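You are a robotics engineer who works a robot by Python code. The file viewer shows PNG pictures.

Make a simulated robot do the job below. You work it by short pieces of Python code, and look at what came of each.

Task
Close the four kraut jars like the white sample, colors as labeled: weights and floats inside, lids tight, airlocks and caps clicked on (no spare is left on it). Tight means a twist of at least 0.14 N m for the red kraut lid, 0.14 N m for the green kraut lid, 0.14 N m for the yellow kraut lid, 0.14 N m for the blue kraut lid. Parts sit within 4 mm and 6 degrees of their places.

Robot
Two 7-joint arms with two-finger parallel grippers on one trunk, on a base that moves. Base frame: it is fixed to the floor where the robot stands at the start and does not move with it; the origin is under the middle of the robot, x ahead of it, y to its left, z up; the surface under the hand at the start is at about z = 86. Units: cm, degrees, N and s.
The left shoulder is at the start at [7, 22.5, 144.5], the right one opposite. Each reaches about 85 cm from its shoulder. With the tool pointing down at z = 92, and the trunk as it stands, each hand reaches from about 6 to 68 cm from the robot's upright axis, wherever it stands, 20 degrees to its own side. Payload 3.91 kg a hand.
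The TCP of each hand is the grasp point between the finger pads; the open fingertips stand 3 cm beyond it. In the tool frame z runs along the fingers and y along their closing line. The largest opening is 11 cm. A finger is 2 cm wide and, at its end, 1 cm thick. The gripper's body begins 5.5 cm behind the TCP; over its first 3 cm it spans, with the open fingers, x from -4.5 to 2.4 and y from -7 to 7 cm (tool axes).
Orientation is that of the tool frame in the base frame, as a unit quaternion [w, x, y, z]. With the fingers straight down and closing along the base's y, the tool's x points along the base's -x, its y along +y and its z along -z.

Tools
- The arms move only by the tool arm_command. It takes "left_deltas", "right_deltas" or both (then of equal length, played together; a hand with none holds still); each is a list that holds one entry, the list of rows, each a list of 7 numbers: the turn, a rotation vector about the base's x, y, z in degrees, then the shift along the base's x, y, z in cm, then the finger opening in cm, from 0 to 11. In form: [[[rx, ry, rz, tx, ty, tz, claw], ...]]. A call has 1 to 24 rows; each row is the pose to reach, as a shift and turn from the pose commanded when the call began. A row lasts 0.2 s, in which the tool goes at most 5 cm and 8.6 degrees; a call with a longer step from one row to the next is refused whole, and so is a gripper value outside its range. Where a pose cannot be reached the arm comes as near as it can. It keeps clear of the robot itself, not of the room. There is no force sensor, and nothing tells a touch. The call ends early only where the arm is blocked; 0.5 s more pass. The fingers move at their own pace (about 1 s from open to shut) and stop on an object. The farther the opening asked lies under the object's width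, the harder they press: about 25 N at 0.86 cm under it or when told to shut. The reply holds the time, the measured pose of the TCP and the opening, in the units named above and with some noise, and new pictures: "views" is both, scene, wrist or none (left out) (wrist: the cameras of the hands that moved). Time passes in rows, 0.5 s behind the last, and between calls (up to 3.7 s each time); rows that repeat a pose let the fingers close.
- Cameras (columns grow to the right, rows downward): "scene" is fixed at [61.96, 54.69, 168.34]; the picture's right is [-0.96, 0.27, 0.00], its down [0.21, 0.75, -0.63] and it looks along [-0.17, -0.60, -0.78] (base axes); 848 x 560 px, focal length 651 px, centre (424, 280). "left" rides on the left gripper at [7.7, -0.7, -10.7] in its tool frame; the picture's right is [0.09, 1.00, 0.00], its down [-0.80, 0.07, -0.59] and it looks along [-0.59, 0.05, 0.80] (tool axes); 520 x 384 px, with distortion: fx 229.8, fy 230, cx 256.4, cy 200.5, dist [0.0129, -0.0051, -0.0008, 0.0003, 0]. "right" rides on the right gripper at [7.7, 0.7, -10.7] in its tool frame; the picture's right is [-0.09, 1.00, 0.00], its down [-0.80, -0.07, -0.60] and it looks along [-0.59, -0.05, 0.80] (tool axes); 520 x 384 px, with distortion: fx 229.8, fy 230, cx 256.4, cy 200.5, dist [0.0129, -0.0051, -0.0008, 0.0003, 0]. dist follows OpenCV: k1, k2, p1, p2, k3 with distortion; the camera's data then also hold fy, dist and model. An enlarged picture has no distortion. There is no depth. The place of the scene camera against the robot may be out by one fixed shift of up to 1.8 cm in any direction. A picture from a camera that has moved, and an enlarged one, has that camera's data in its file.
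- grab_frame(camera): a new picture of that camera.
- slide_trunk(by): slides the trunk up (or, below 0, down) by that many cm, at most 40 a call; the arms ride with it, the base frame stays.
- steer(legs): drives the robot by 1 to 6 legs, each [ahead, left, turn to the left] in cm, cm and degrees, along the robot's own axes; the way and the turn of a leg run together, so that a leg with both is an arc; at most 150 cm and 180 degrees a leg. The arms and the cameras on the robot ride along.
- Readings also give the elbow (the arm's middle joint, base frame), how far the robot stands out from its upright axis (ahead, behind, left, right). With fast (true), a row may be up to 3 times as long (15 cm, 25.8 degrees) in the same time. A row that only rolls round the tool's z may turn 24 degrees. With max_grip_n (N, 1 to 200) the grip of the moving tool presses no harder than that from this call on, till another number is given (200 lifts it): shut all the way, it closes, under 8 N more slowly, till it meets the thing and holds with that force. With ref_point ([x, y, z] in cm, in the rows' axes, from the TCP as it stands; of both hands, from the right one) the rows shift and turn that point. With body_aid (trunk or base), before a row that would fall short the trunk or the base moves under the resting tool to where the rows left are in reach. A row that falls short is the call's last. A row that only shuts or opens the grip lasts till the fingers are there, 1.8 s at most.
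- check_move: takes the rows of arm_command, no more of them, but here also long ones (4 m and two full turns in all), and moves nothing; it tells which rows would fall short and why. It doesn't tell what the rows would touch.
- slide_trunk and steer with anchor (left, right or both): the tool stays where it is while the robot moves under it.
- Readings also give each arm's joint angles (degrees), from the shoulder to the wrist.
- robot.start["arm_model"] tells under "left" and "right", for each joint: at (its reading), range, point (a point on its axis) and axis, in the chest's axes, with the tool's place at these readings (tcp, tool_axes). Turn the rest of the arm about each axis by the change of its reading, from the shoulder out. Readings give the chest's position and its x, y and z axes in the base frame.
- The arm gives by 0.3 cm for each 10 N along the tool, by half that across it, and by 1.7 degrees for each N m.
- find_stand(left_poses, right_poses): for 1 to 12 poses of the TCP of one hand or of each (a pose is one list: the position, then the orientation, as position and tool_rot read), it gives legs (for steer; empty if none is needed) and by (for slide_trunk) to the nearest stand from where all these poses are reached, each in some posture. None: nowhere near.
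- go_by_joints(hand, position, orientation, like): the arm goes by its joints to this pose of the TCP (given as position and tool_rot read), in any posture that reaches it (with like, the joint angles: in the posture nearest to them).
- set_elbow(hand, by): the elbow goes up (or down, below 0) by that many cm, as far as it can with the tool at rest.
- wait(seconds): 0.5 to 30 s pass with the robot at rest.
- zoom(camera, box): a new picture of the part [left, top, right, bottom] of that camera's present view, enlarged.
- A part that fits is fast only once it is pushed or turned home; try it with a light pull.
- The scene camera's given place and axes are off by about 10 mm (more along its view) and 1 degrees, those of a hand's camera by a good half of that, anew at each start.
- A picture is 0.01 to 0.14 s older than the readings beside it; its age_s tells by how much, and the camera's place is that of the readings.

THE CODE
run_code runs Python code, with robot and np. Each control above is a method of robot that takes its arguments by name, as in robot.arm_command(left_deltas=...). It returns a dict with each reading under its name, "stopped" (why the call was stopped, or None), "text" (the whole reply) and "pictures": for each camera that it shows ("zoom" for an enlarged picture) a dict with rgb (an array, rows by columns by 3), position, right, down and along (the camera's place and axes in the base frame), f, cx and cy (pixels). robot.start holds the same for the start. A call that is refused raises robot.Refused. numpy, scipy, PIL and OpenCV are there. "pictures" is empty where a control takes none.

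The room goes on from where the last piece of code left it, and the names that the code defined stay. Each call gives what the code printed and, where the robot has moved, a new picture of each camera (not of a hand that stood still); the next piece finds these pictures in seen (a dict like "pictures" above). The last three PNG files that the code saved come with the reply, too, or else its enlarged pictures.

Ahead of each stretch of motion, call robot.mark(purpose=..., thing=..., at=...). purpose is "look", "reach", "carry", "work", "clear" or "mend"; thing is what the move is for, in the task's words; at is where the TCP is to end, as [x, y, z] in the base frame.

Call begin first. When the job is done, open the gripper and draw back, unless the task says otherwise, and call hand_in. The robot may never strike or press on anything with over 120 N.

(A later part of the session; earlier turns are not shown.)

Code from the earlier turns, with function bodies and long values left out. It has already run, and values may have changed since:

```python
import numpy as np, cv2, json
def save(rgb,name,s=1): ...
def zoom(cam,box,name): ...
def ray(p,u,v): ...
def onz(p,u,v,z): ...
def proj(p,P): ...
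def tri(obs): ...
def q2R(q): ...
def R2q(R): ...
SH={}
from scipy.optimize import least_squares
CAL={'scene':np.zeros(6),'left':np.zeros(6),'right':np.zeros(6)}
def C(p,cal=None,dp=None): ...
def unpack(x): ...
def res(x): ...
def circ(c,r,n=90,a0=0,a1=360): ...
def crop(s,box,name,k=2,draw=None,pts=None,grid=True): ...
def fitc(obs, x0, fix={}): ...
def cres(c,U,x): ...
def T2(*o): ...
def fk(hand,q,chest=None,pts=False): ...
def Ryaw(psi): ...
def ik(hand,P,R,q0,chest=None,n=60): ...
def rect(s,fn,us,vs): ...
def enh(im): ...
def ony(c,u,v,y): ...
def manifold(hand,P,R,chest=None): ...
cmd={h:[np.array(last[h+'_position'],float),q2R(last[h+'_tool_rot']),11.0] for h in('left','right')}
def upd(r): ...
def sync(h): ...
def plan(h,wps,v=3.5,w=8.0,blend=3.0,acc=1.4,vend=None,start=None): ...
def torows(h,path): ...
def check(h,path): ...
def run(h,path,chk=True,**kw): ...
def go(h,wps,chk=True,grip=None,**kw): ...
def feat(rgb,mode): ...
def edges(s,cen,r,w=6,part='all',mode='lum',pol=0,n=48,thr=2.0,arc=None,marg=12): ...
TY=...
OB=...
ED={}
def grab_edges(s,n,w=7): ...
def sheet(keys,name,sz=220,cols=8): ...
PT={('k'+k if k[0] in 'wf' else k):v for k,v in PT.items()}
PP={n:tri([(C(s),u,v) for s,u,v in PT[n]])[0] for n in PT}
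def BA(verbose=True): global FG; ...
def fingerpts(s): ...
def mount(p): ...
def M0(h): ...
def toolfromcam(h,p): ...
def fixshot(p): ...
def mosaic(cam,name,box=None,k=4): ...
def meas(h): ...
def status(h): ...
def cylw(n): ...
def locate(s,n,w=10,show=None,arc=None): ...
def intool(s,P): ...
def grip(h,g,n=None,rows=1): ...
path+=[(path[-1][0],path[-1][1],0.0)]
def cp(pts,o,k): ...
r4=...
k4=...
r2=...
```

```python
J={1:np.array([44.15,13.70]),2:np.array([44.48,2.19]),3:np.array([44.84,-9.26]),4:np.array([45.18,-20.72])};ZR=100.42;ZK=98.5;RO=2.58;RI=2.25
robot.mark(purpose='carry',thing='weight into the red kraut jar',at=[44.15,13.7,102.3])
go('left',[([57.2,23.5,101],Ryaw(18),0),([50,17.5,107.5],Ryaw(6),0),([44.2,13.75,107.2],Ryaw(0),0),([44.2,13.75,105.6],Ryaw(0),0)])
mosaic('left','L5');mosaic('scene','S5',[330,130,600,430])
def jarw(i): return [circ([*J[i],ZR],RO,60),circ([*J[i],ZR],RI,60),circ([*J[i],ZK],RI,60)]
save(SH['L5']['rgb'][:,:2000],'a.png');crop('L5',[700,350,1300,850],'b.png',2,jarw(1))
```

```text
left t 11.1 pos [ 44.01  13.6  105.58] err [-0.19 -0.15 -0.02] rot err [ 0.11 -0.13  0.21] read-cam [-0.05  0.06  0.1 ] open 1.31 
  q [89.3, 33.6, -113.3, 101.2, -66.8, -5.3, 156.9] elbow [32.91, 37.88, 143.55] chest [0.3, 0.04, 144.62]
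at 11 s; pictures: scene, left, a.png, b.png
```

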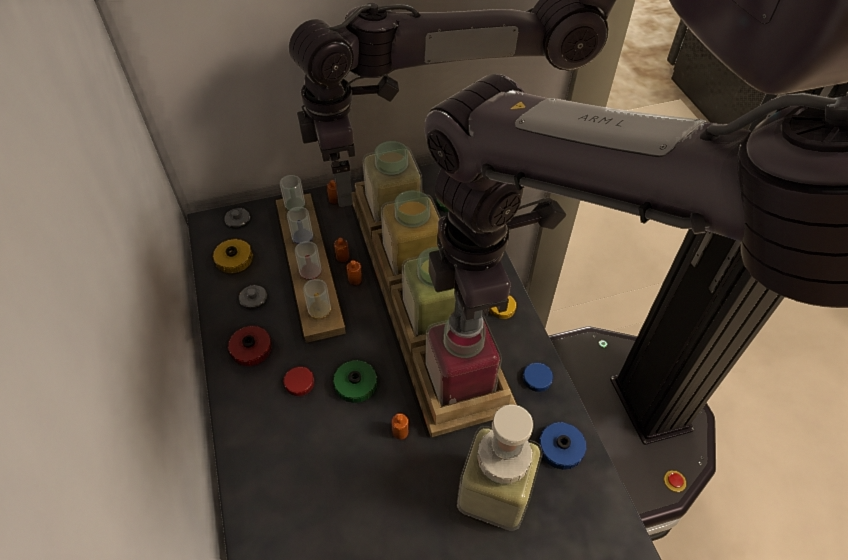

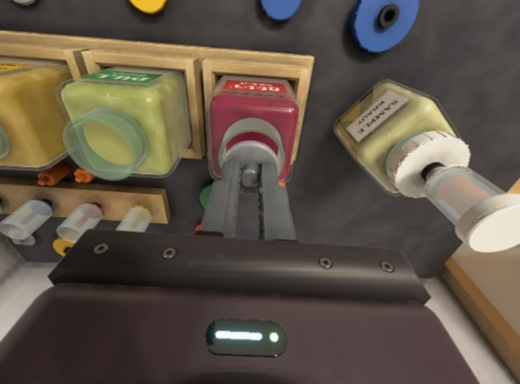

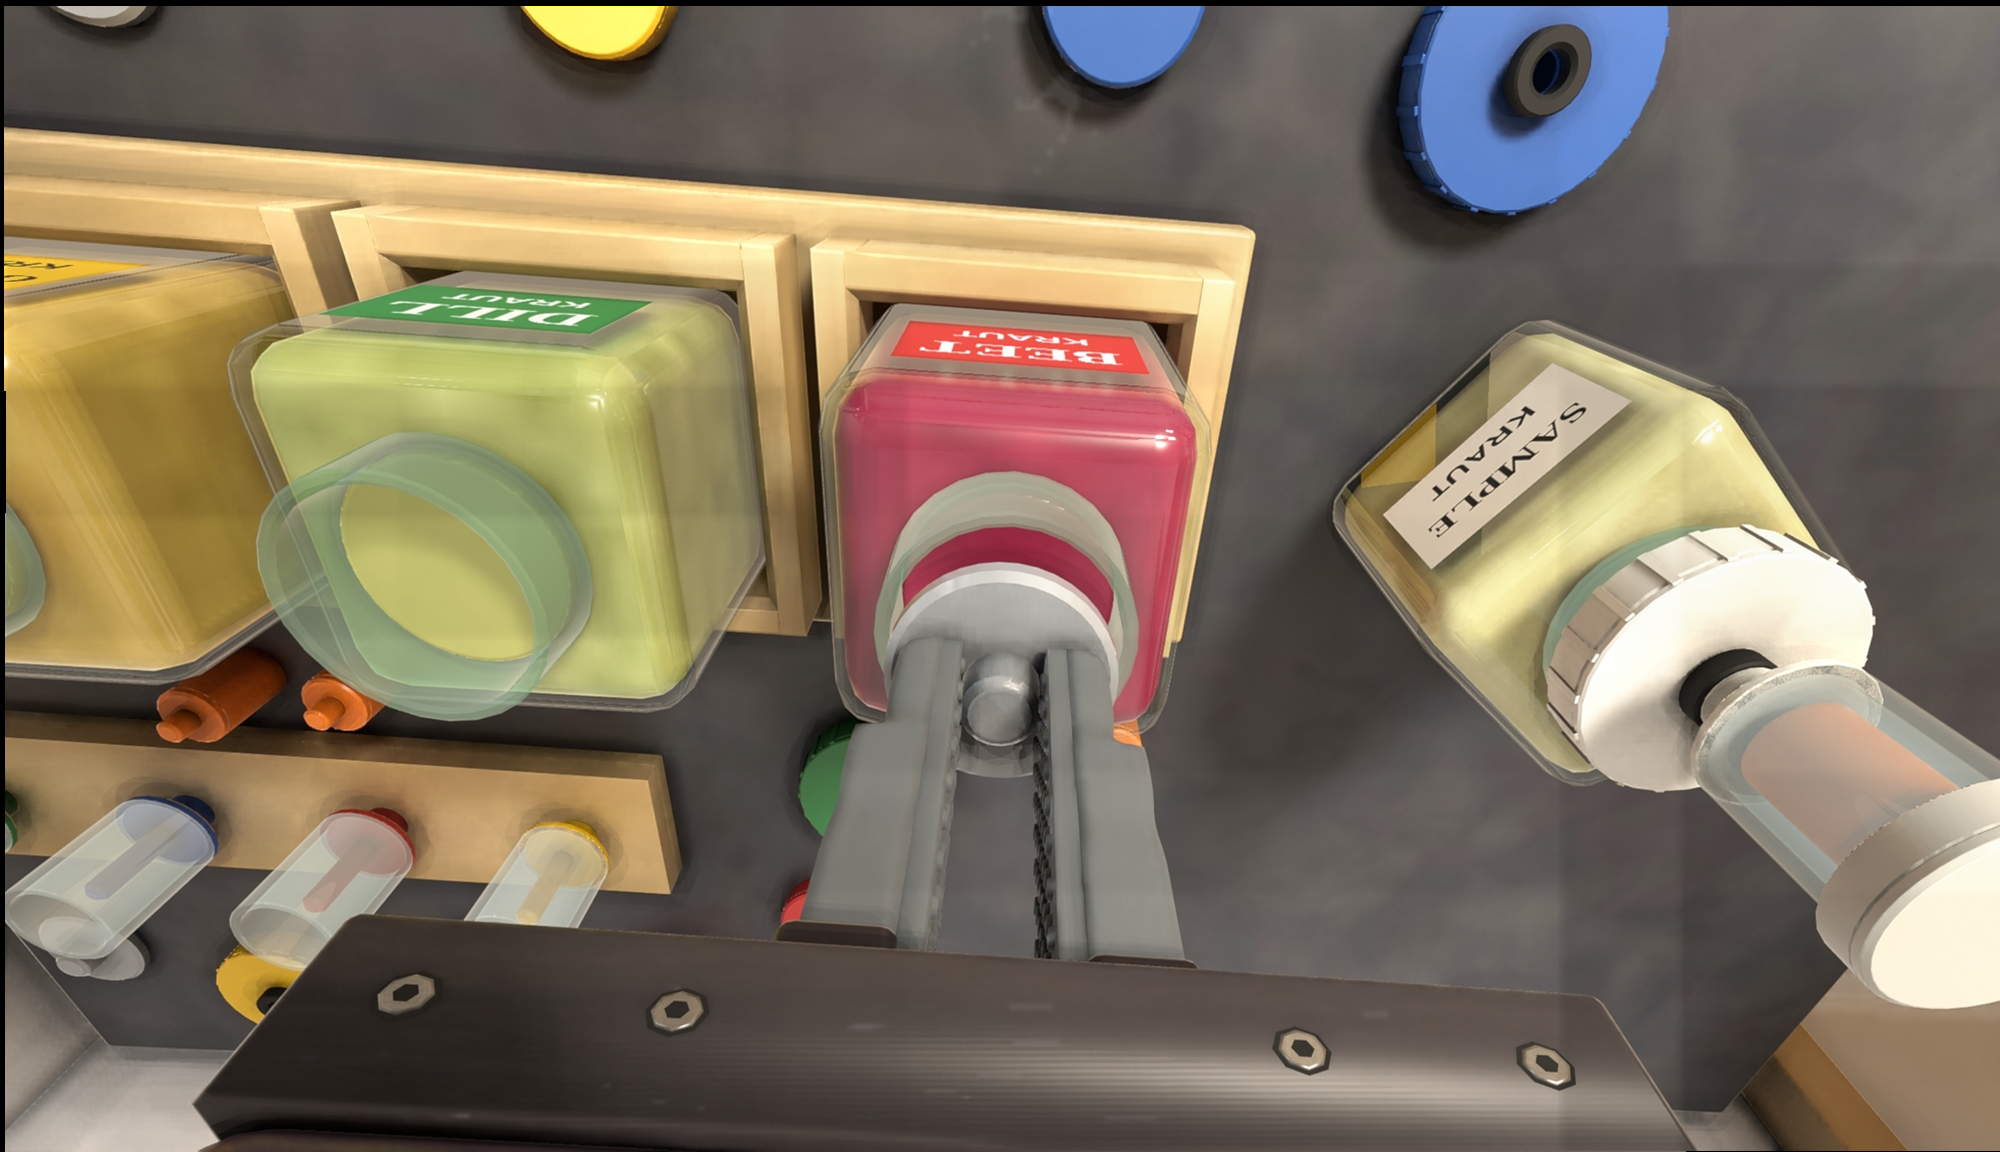

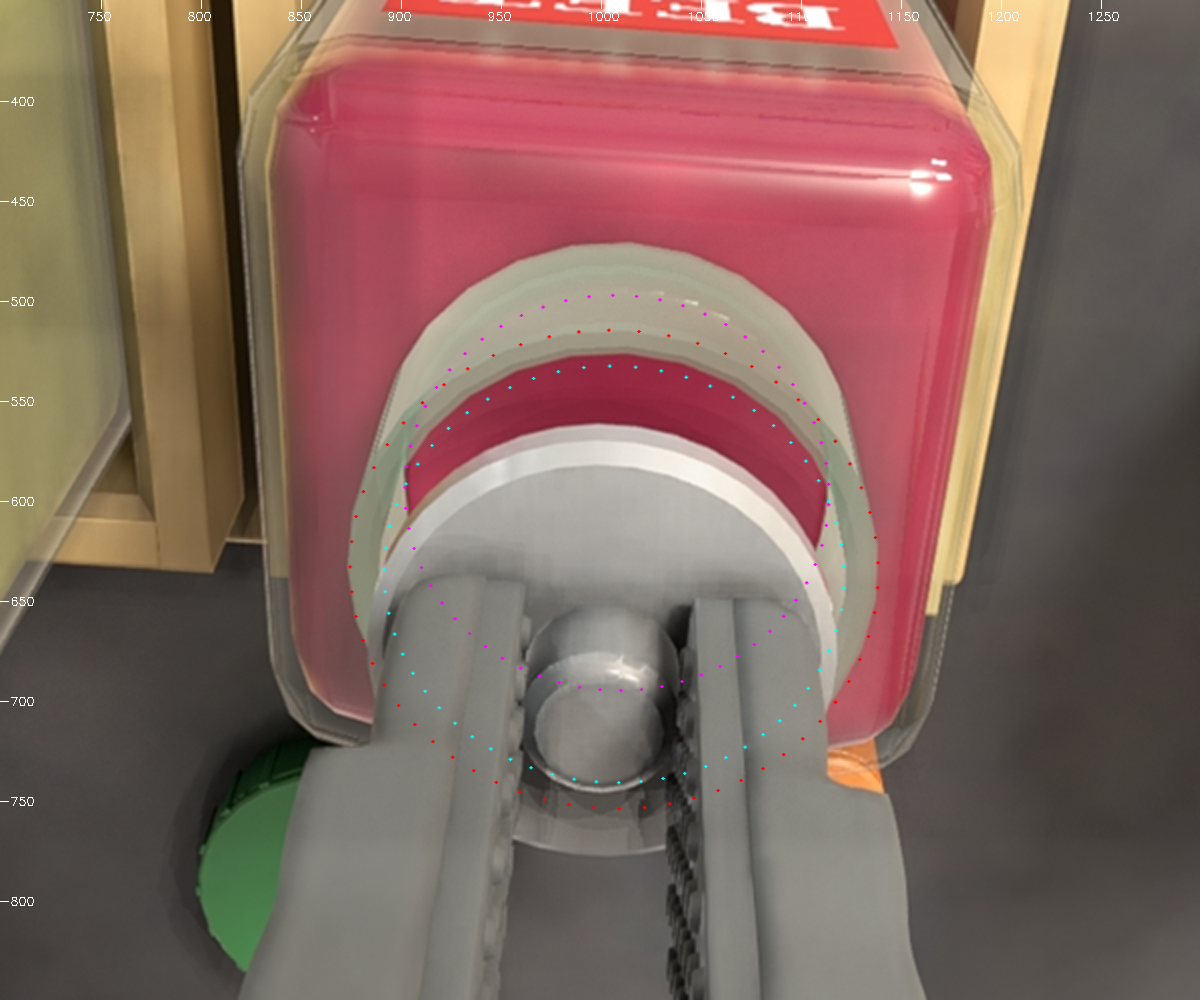

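```python
def manual(s,pts): return np.array(pts,float)
def heldcirc(s,off,r,n=60):
    p=SH[s];return p['tcp']+q2R(p['q']).apply(circ(off,r,n))
a=crop('S5',[440,690,640,930],'a.png',5,jarw(1)+[heldcirc('L5',[0,0,3.35],2.1),heldcirc('L5',[0,0,3.8],2.1)])
crop('L5',[850,440,1170,800],'b.png',3.5,[heldcirc('L5',[0,0,3.35],2.1),heldcirc('L5',[0,0,3.8],2.1),heldcirc('L5',[0,0,2.2],0.65)])
crop('L5',[230,400,630,750],'c.png',3,jarw(2))
```

```text
at 11 s; pictures: a.png, b.png, c.png
```

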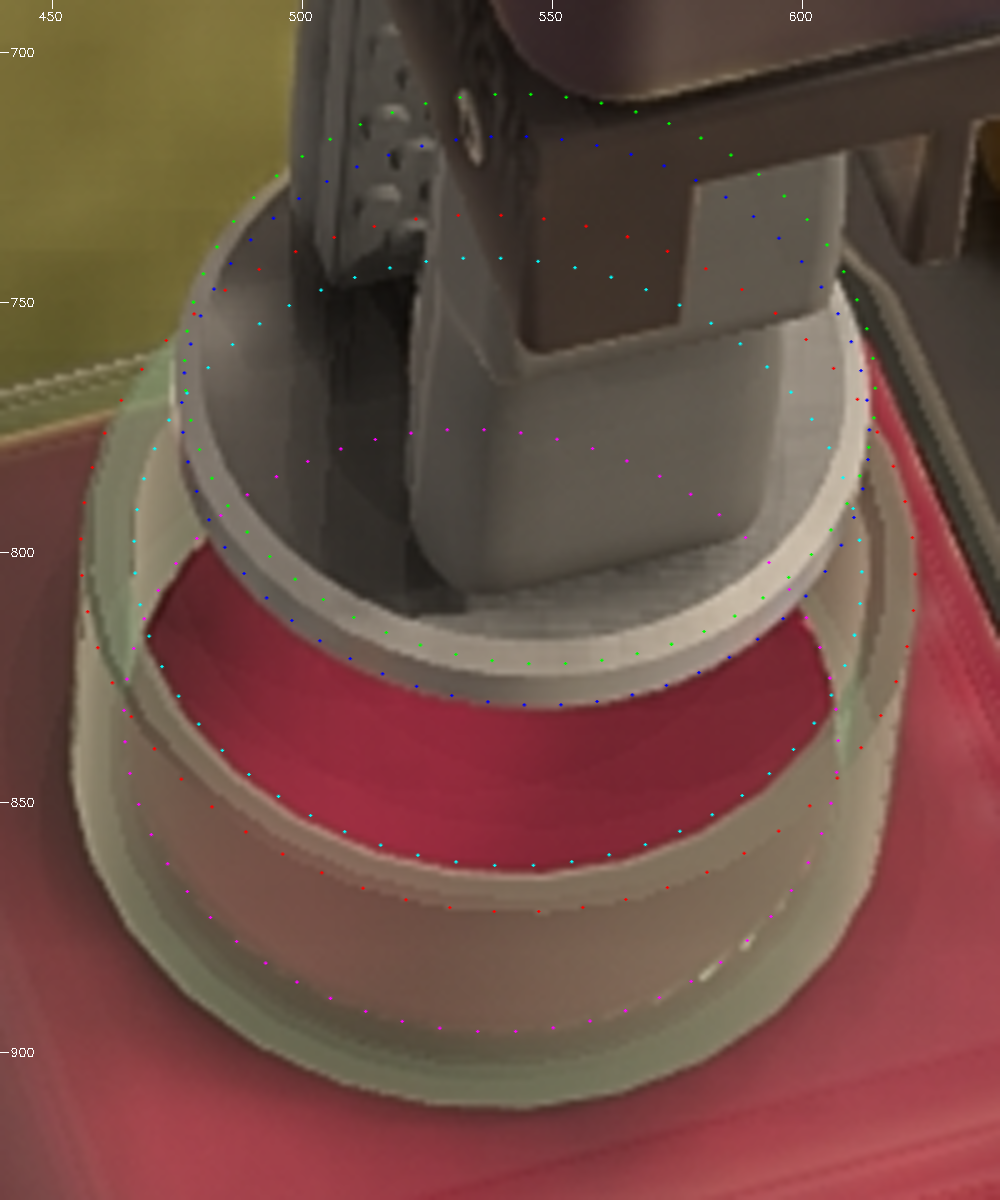

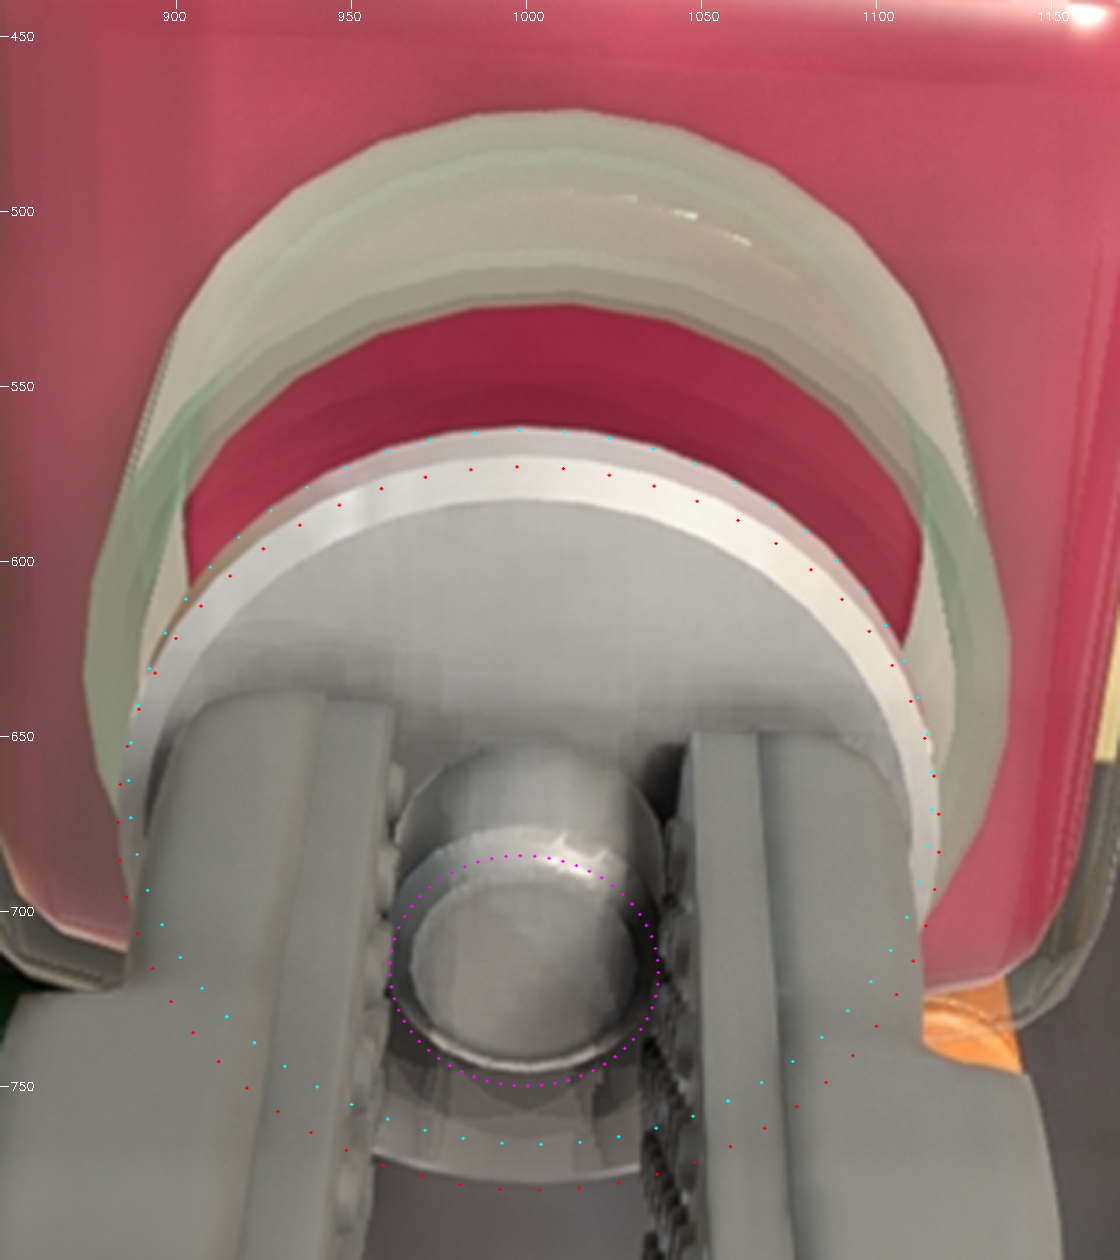

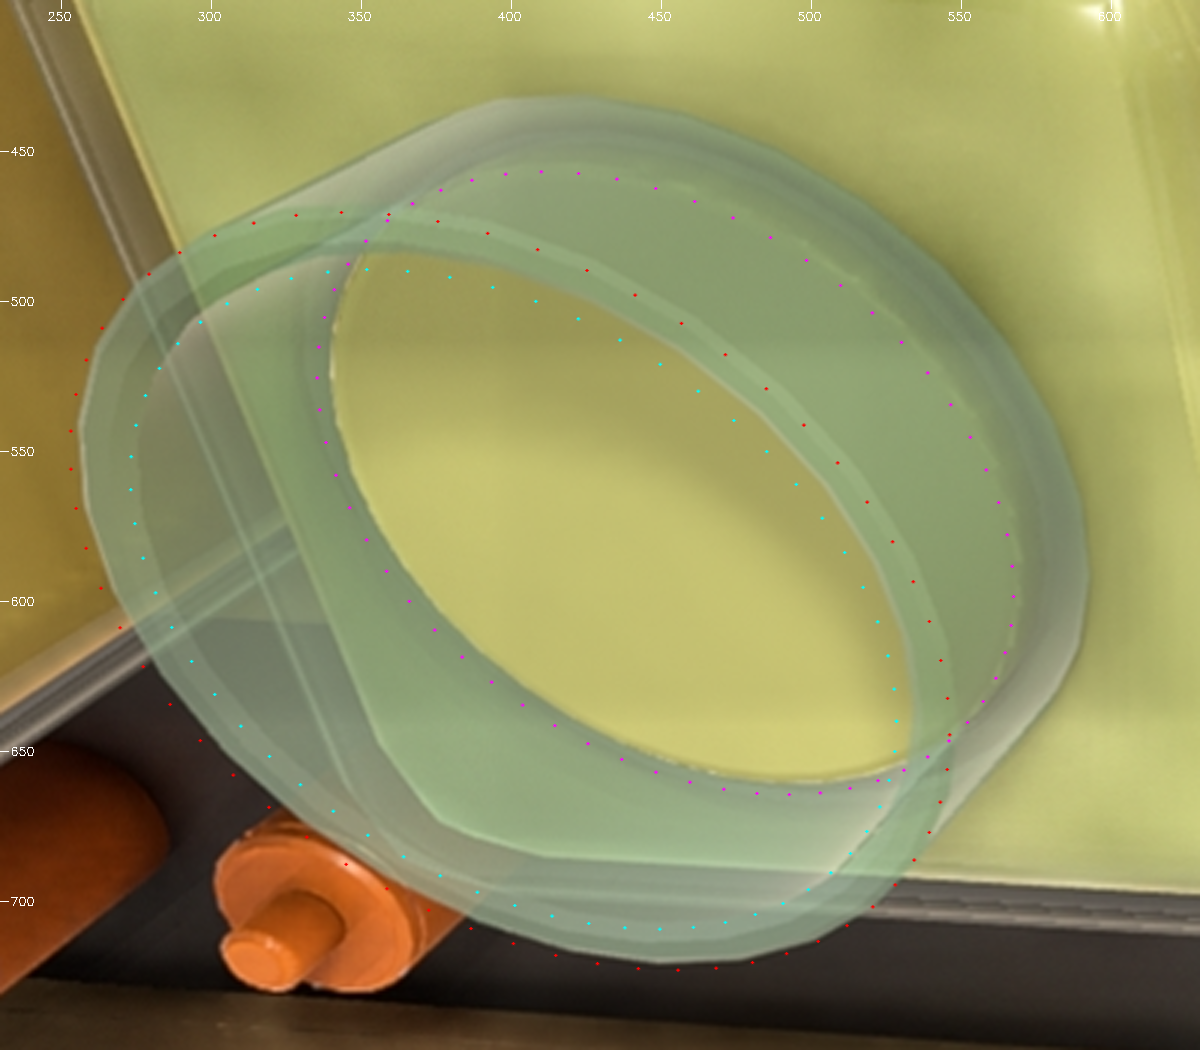

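```python
RI=2.3
go('left',[([44.27,13.84,104.8],None,0),([44.27,13.84,102.33],None,0)],v=1.2,acc=0.6,blend=0.3)
mosaic('left','L6',[185,105,315,201]);mosaic('scene','S6',[400,280,560,400])
a=crop('L6',[0,0,520,384],None,2,jarw(1));b=crop('S6',[170,100,370,300],None,3.84,jarw(1))
save(np.hstack([a[:768],b[:768]]),'a.png')
```

```text
left t 12.1 pos [ 44.14  13.88 102.36] err [-0.13  0.04  0.03] rot err [ 0.1  -0.16  0.22] read-cam [-0.02  0.05  0.11] open 1.31 
  q [85.9, 32.0, -115.5, 97.1, -62.8, -7.1, 154.4] elbow [33.4, 37.07, 141.95] chest [0.43, -0.1, 144.96]
at 12 s; pictures: scene, left, a.png
```

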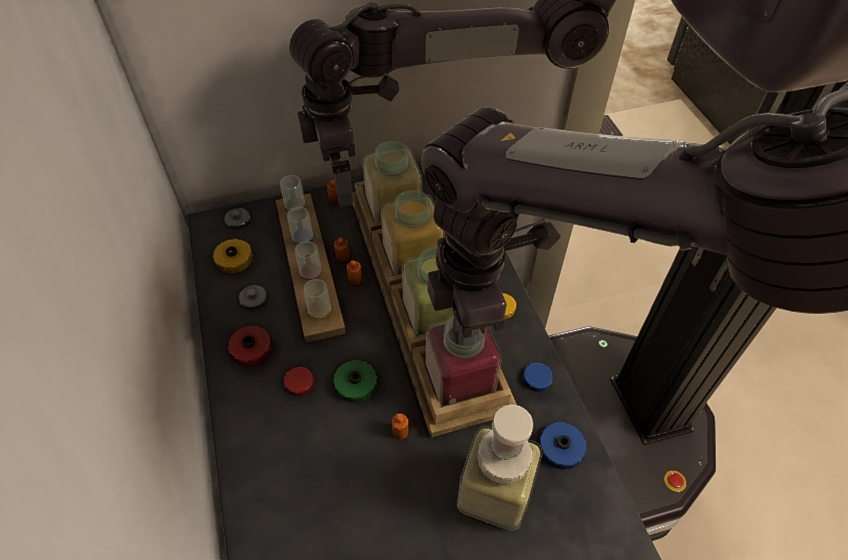

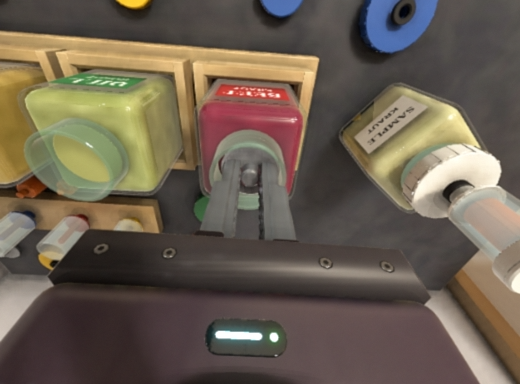

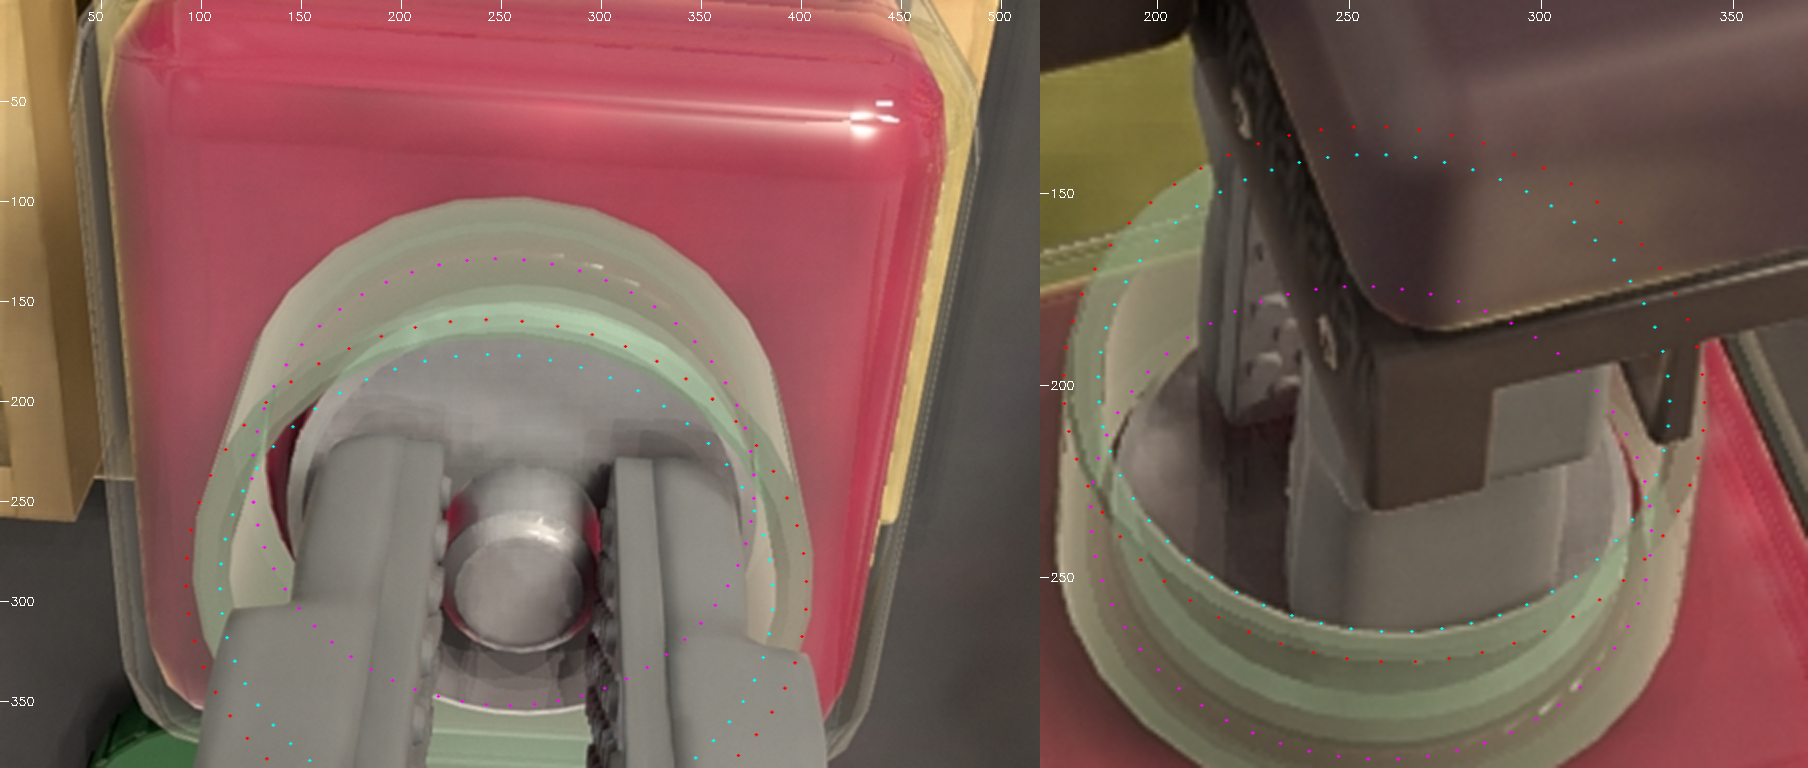

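```python
robot.mark(purpose='clear',thing='weight in the red kraut jar',at=[25,20,107])
p=np.array([44.24,13.77,102.22]);R=cmd['left'][1]
path=[(p,R,0.0),(p,R,1.85)]
path+=plan('left',[([44.24,13.77,108],None,1.85),([25,20,107],Ryaw(-10),1.85)],start=[p,R,1.85],blend=2)
print(check('left',path))
run('left',path)
mosaic('left','L7');mosaic('scene','S7',[150,130,650,560])
save(SH['L7']['rgb'][:,40:2040],'a.png');save(SH['S7']['rgb'],'b.png')
```

```text
every row is in reach
left t 15.3 pos [ 24.84  20.06 107.  ] err [-0.16  0.06 -0.  ] rot err [-0.13  0.2   0.31] read-cam [-0.01  0.03  0.06] open 1.92 
  q [91.2, 58.0, -123.2, 140.3, -67.5, -23.6, 157.6] elbow [24.45, 46.95, 143.26] chest [0.31, 0.09, 144.48]
at 15 s; pictures: scene, left, a.png, b.png
```

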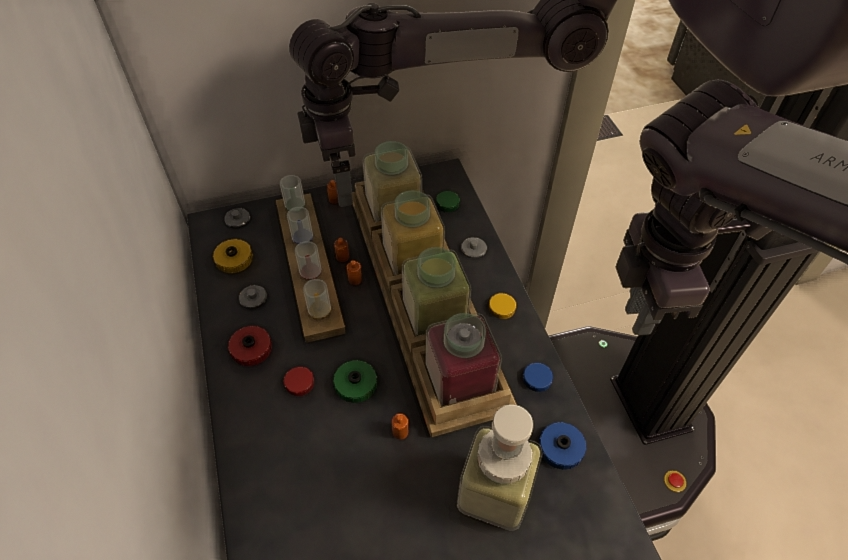

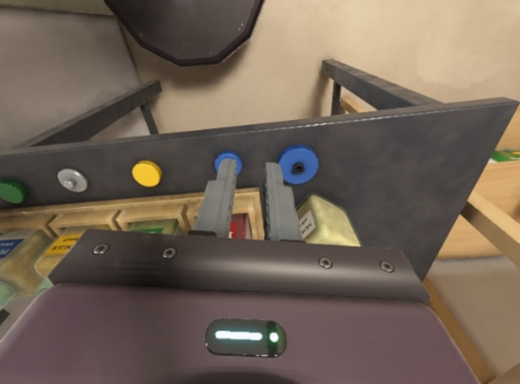

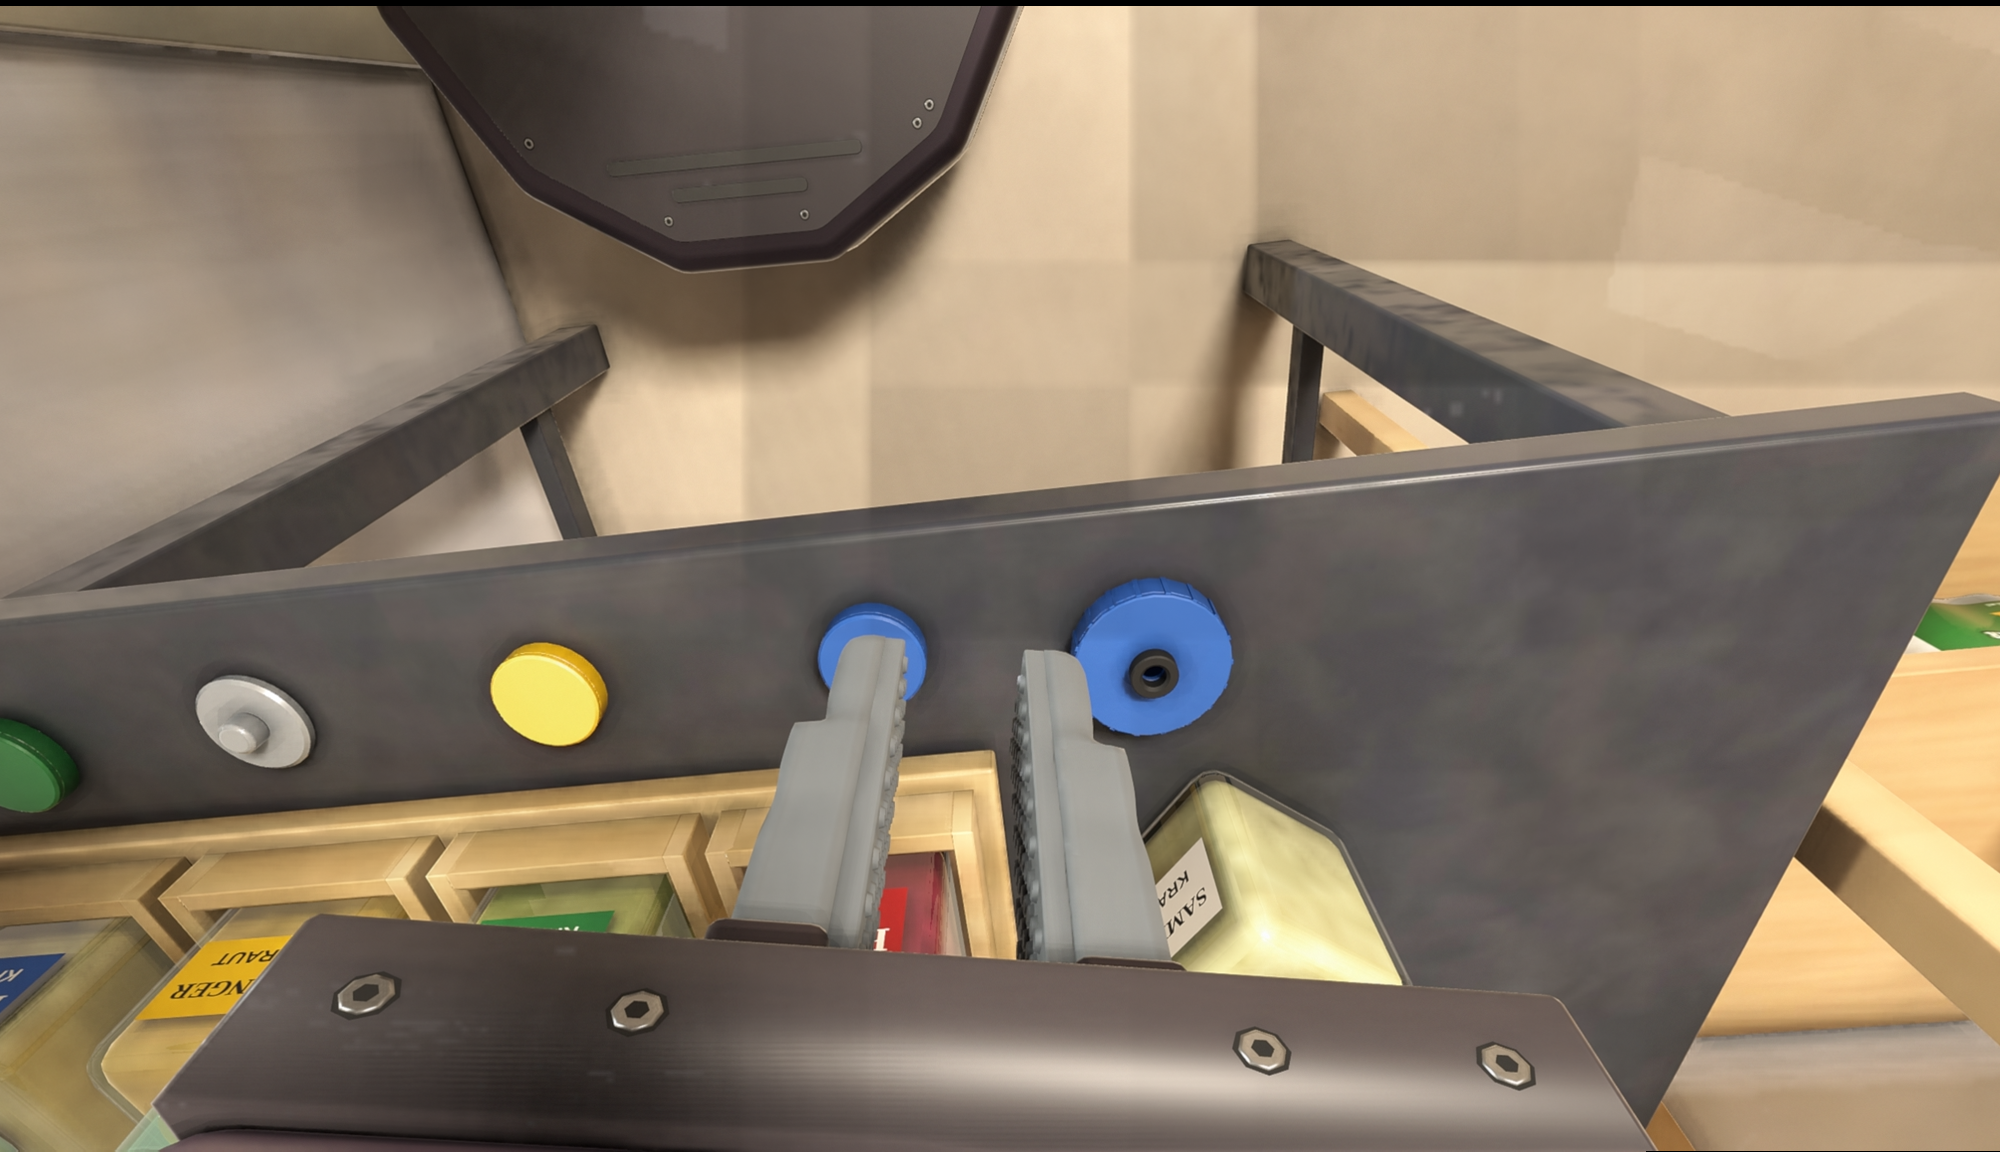

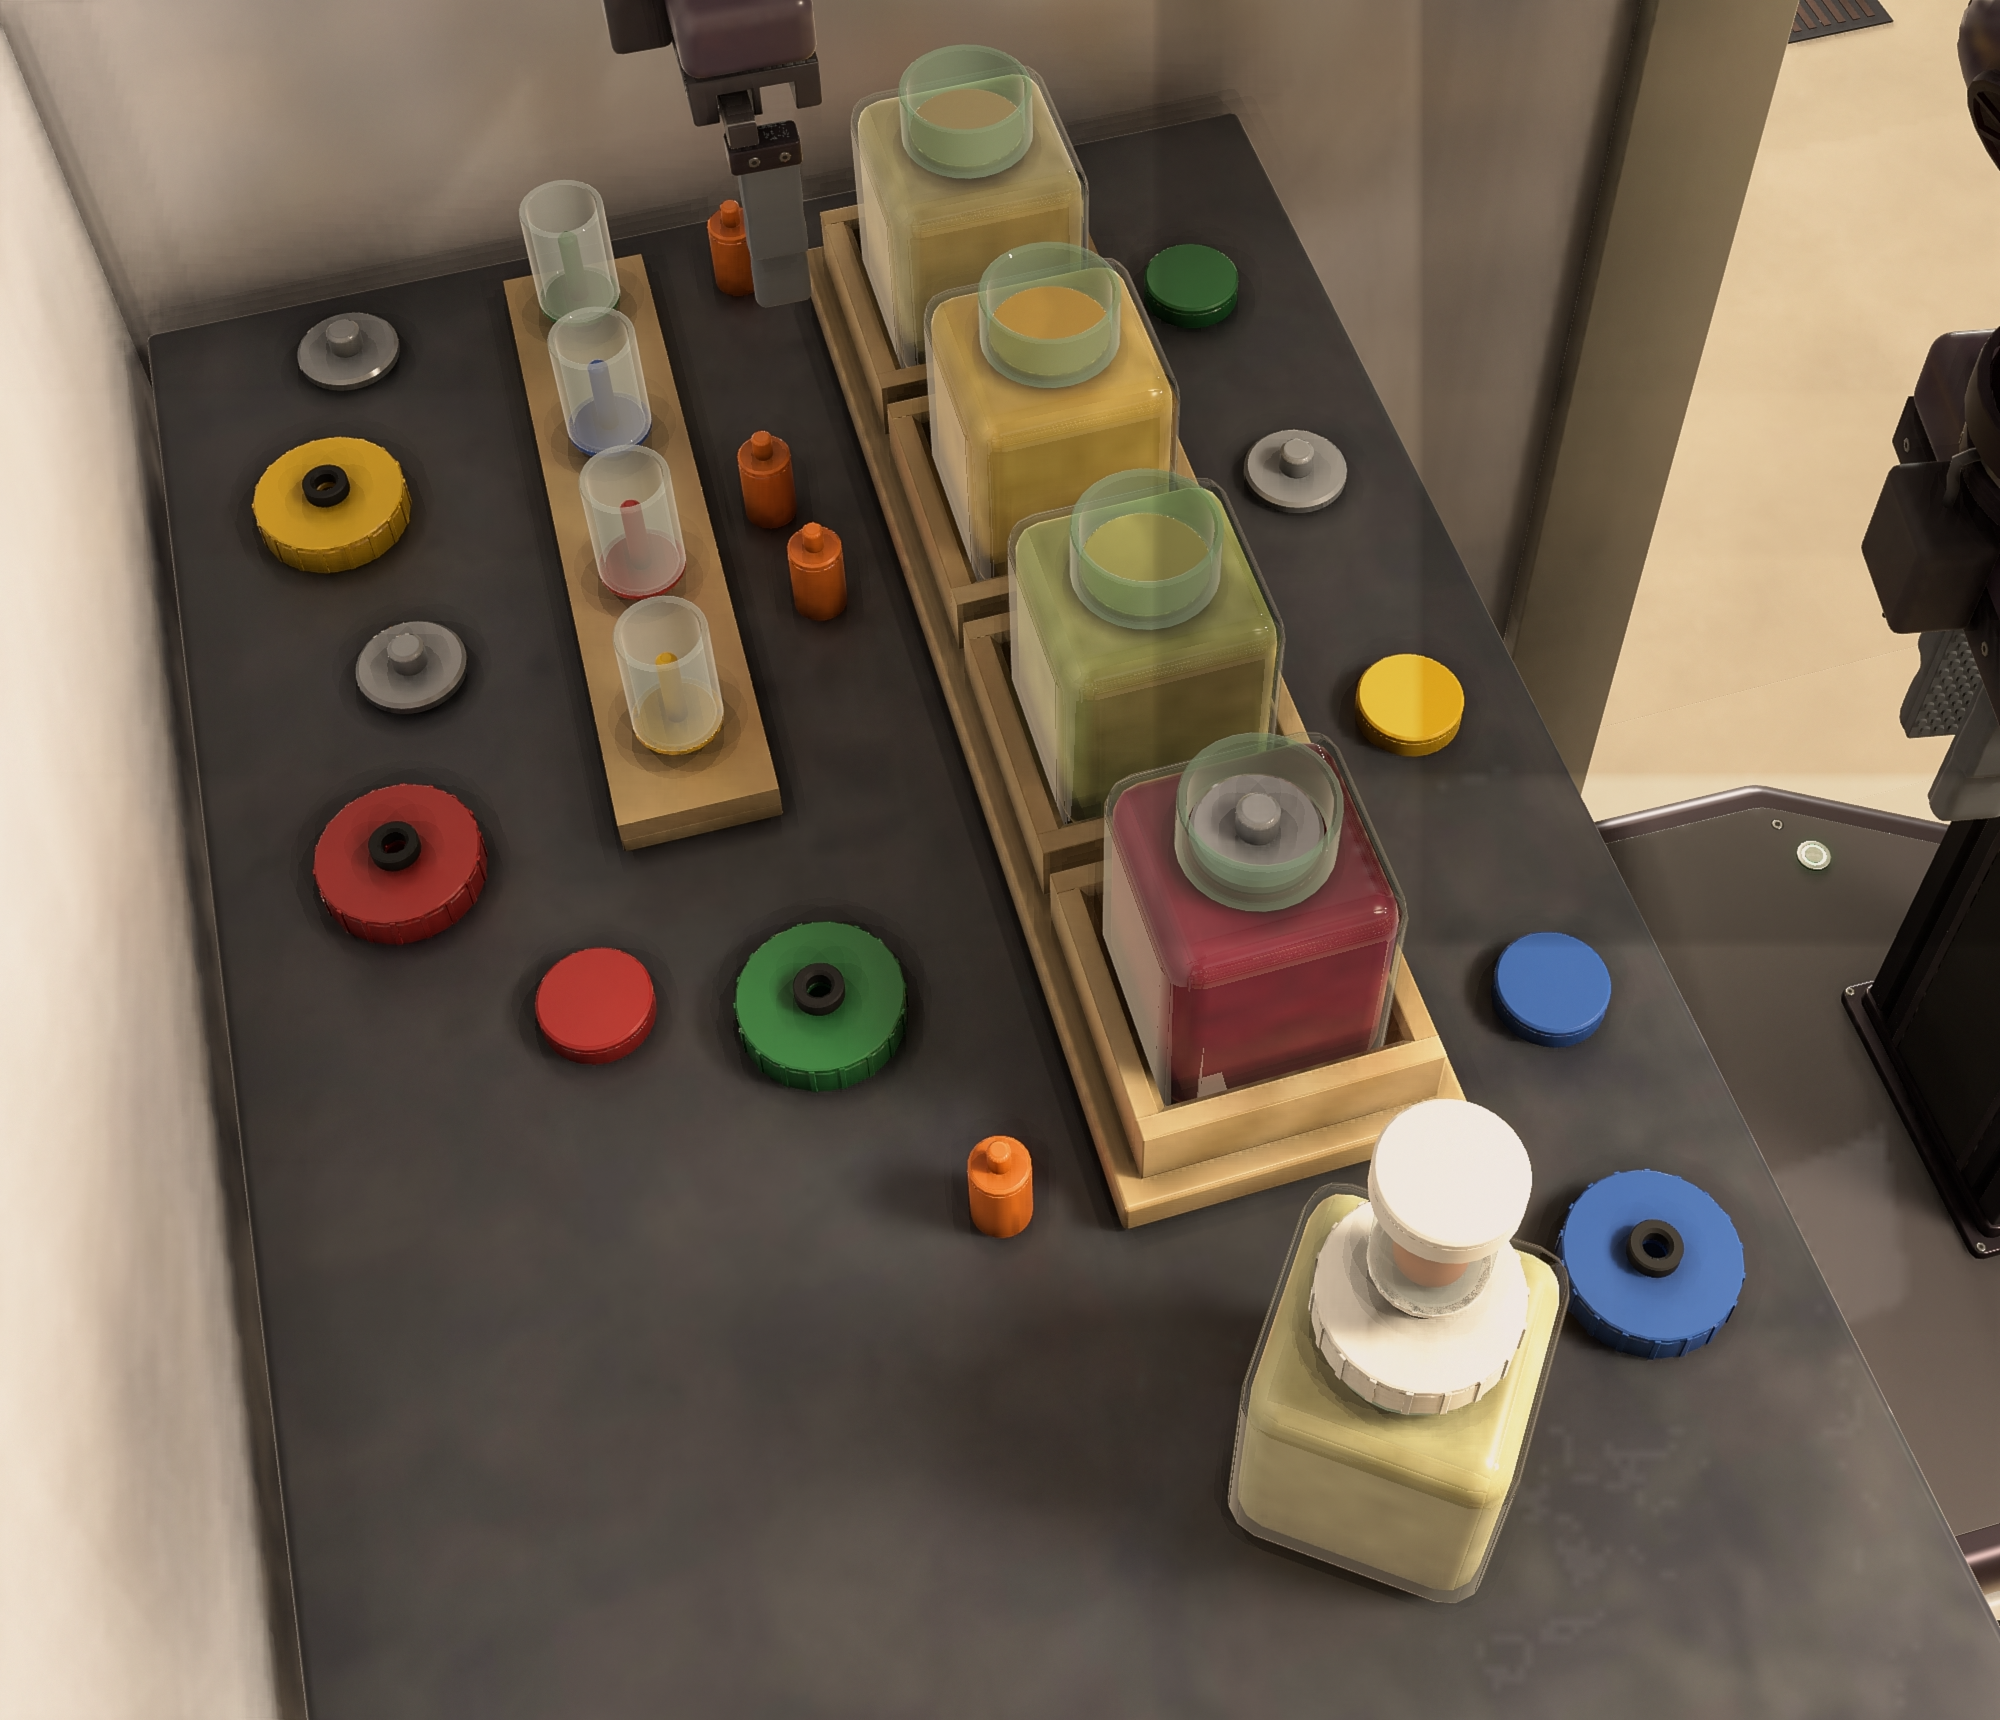

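```python
c=C('L7')
for n,u,v in [('legL',1249,245),('legL',1290,240),('legL',1245,291),('legR',597,325),('legR',609,366),('wall',435,90),('wall',525,335),('shelf',1322,395),('shelf',1352,391),('shelf',1320,425)]: print(n,onz(c,u+40,v,0))
for z in(15,25):
    print(z,[np.round(onz(c,u+40,v,z)[:2],1).tolist() for u,v in[(378,10),(520,192),(685,272),(835,262),(965,155),(1022,10)]])
    print(' scene',[np.round(onz(C('S0f'),u,v,z)[:2],1).tolist() for u,v in[(1180,654),(1270,672),(1428,830),(1430,950),(1365,1030)]])
print('table corner',onz(c,2050,412,86),onz(c,1690,1130,86))
print('button',onz(C('S0f'),1352,960,25))
# shelf front post: bearing lines
for s,u,v in[('L0',1735,345),('L0',1775,262),('L0',2070,448),('L0',2070,312),('L7',1840,860),('L7',1890,768)]:
    o,d=ray(C(s),u,v);print(s,o,d,[np.round(o+d*(y-o[1])/d[1],1).tolist() for y in(62,66)])
# hand geometry from scene views
def tri_tool(obs):
    A=np.zeros((3,3));b=np.zeros(3);Rr=[]
    for s,hs,u,v in obs:
        o,d=ray(C(s),u,v);p=SH[hs];T=q2R(p['q']).inv();o=T.apply(o-p['tcp']);d=T.apply(d);Rr.append((o,d));M=np.eye(3)-np.outer(d,d);A+=M;b+=M@o
    P=np.linalg.solve(A,b);return P,[round(float(np.linalg.norm(np.cross(P-o,d))),2) for o,d in Rr]
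def boxw(lo,hi,n=12):
    out=[];t=np.linspace(0,1,n)
    for ax in range(3):
        o=[a for a in range(3) if a!=ax]
        for i in(0,1):
            for j in(0,1):
                L=np.zeros((n,3));L[:,ax]=lo[ax]+t*(hi[ax]-lo[ax]);L[:,o[0]]=(lo,hi)[i][o[0]];L[:,o[1]]=(lo,hi)[j][o[1]];out.append(L)
    return np.vstack(out)
def handmodel(h='right',op=11):
    o,Rm=M0(h);parts={}
    parts['rail']=boxw([-2.4,-5.4,-8.0],[2.4,5.4,-5.5]);parts['body']=boxw([-2.4,-5.2,-12],[2.4,5.2,-8])
    parts['box']=boxw([-4.6,-2.3,-12.5],[-2.4,2.3,-7.5])
    parts['cam']=o+CAL[h][3:]+boxw([-2.1,-2.1,-2.3],[2.1,2.1,0.1])@Rm.T
    parts['wrist']=np.vstack([circ([0,0,z],3.9,24) for z in(-12,-15)])
    parts['fing']=np.vstack([boxw([-1,b*op/2,1.1],[1,b*(op/2+1.05),3],4) for b in(-1,1)]+[boxw([-1.2,b*op/2,-6.8],[1.2,b*(op/2+1.6),1.1],6) for b in(-1,1)])
    return parts
def handw(s):
    p=SH[s];return [p['tcp']+q2R(p['q']).apply(v) for v in handmodel(p['cam'],p['open']).values()]
crop('S0',[850,250,1700,1200],'a.png',1.2,handw('L0'));crop('S1',[720,780,1340,1420],'b.png',1.5,handw('L1'));crop('S5',[150,0,1080,900],'c.png',1.1,handw('L5'))
```

```text
legL [29.86 49.03  0.  ]
legL [29.72 53.48  0.  ]
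legL [34.34 49.    0.  ]
legR [ 32.19 -25.35   0.  ]
legR [ 36.57 -25.35   0.  ]
wall [  9.92 -34.79   0.  ]
wall [ 32.58 -34.05   0.  ]
shelf [46.18 59.24 -0.  ]
shelf [46.   62.76  0.  ]
shelf [49.65 59.48  0.  ]
15 [[5.2, -30.2], [18.7, -23.0], [26.3, -9.3], [26.6, 5.5], [19.1, 18.8], [9.4, 24.6]]
 scene [[-12.0, -31.0], [-22.9, -24.9], [-31.5, 2.4], [-23.3, 16.6], [-10.9, 23.1]]
25 [[6.3, -25.2], [18.5, -18.7], [25.4, -6.4], [25.6, 7.0], [18.8, 19.1], [10.1, 24.3]]
 scene [[-7.2, -25.3], [-17.4, -19.7], [-25.4, 5.9], [-17.8, 19.1], [-6.2, 25.2]]
table corner [27.01 54.23 86.  ] [67.34 56.48 86.  ]
button [-8.69 17.86 25.  ]
L0 [ 43.93  24.81 129.58] [ 0.09  0.58 -0.81] [[49.9, 62.0, 77.6], [50.5, 66.0, 72.0]]
L0 [ 43.93  24.81 129.58] [ 0.03  0.58 -0.81] [[46.2, 62.0, 77.4], [46.4, 66.0, 71.8]]
L0 [ 43.93  24.81 129.58] [ 0.12  0.74 -0.66] [[49.7, 62.0, 96.4], [50.3, 66.0, 92.8]]
L0 [ 43.93  24.81 129.58] [ 0.04  0.71 -0.7 ] [[46.0, 62.0, 93.2], [46.2, 66.0, 89.3]]
L7 [ 16.76  21.14 118.18] [ 0.53  0.62 -0.57] [[51.6, 62.0, 80.4], [55.1, 66.0, 76.7]]
L7 [ 16.76  21.14 118.18] [ 0.46  0.65 -0.6 ] [[45.8, 62.0, 80.3], [48.7, 66.0, 76.5]]
at 15 s; pictures: a.png, b.png, c.png
```

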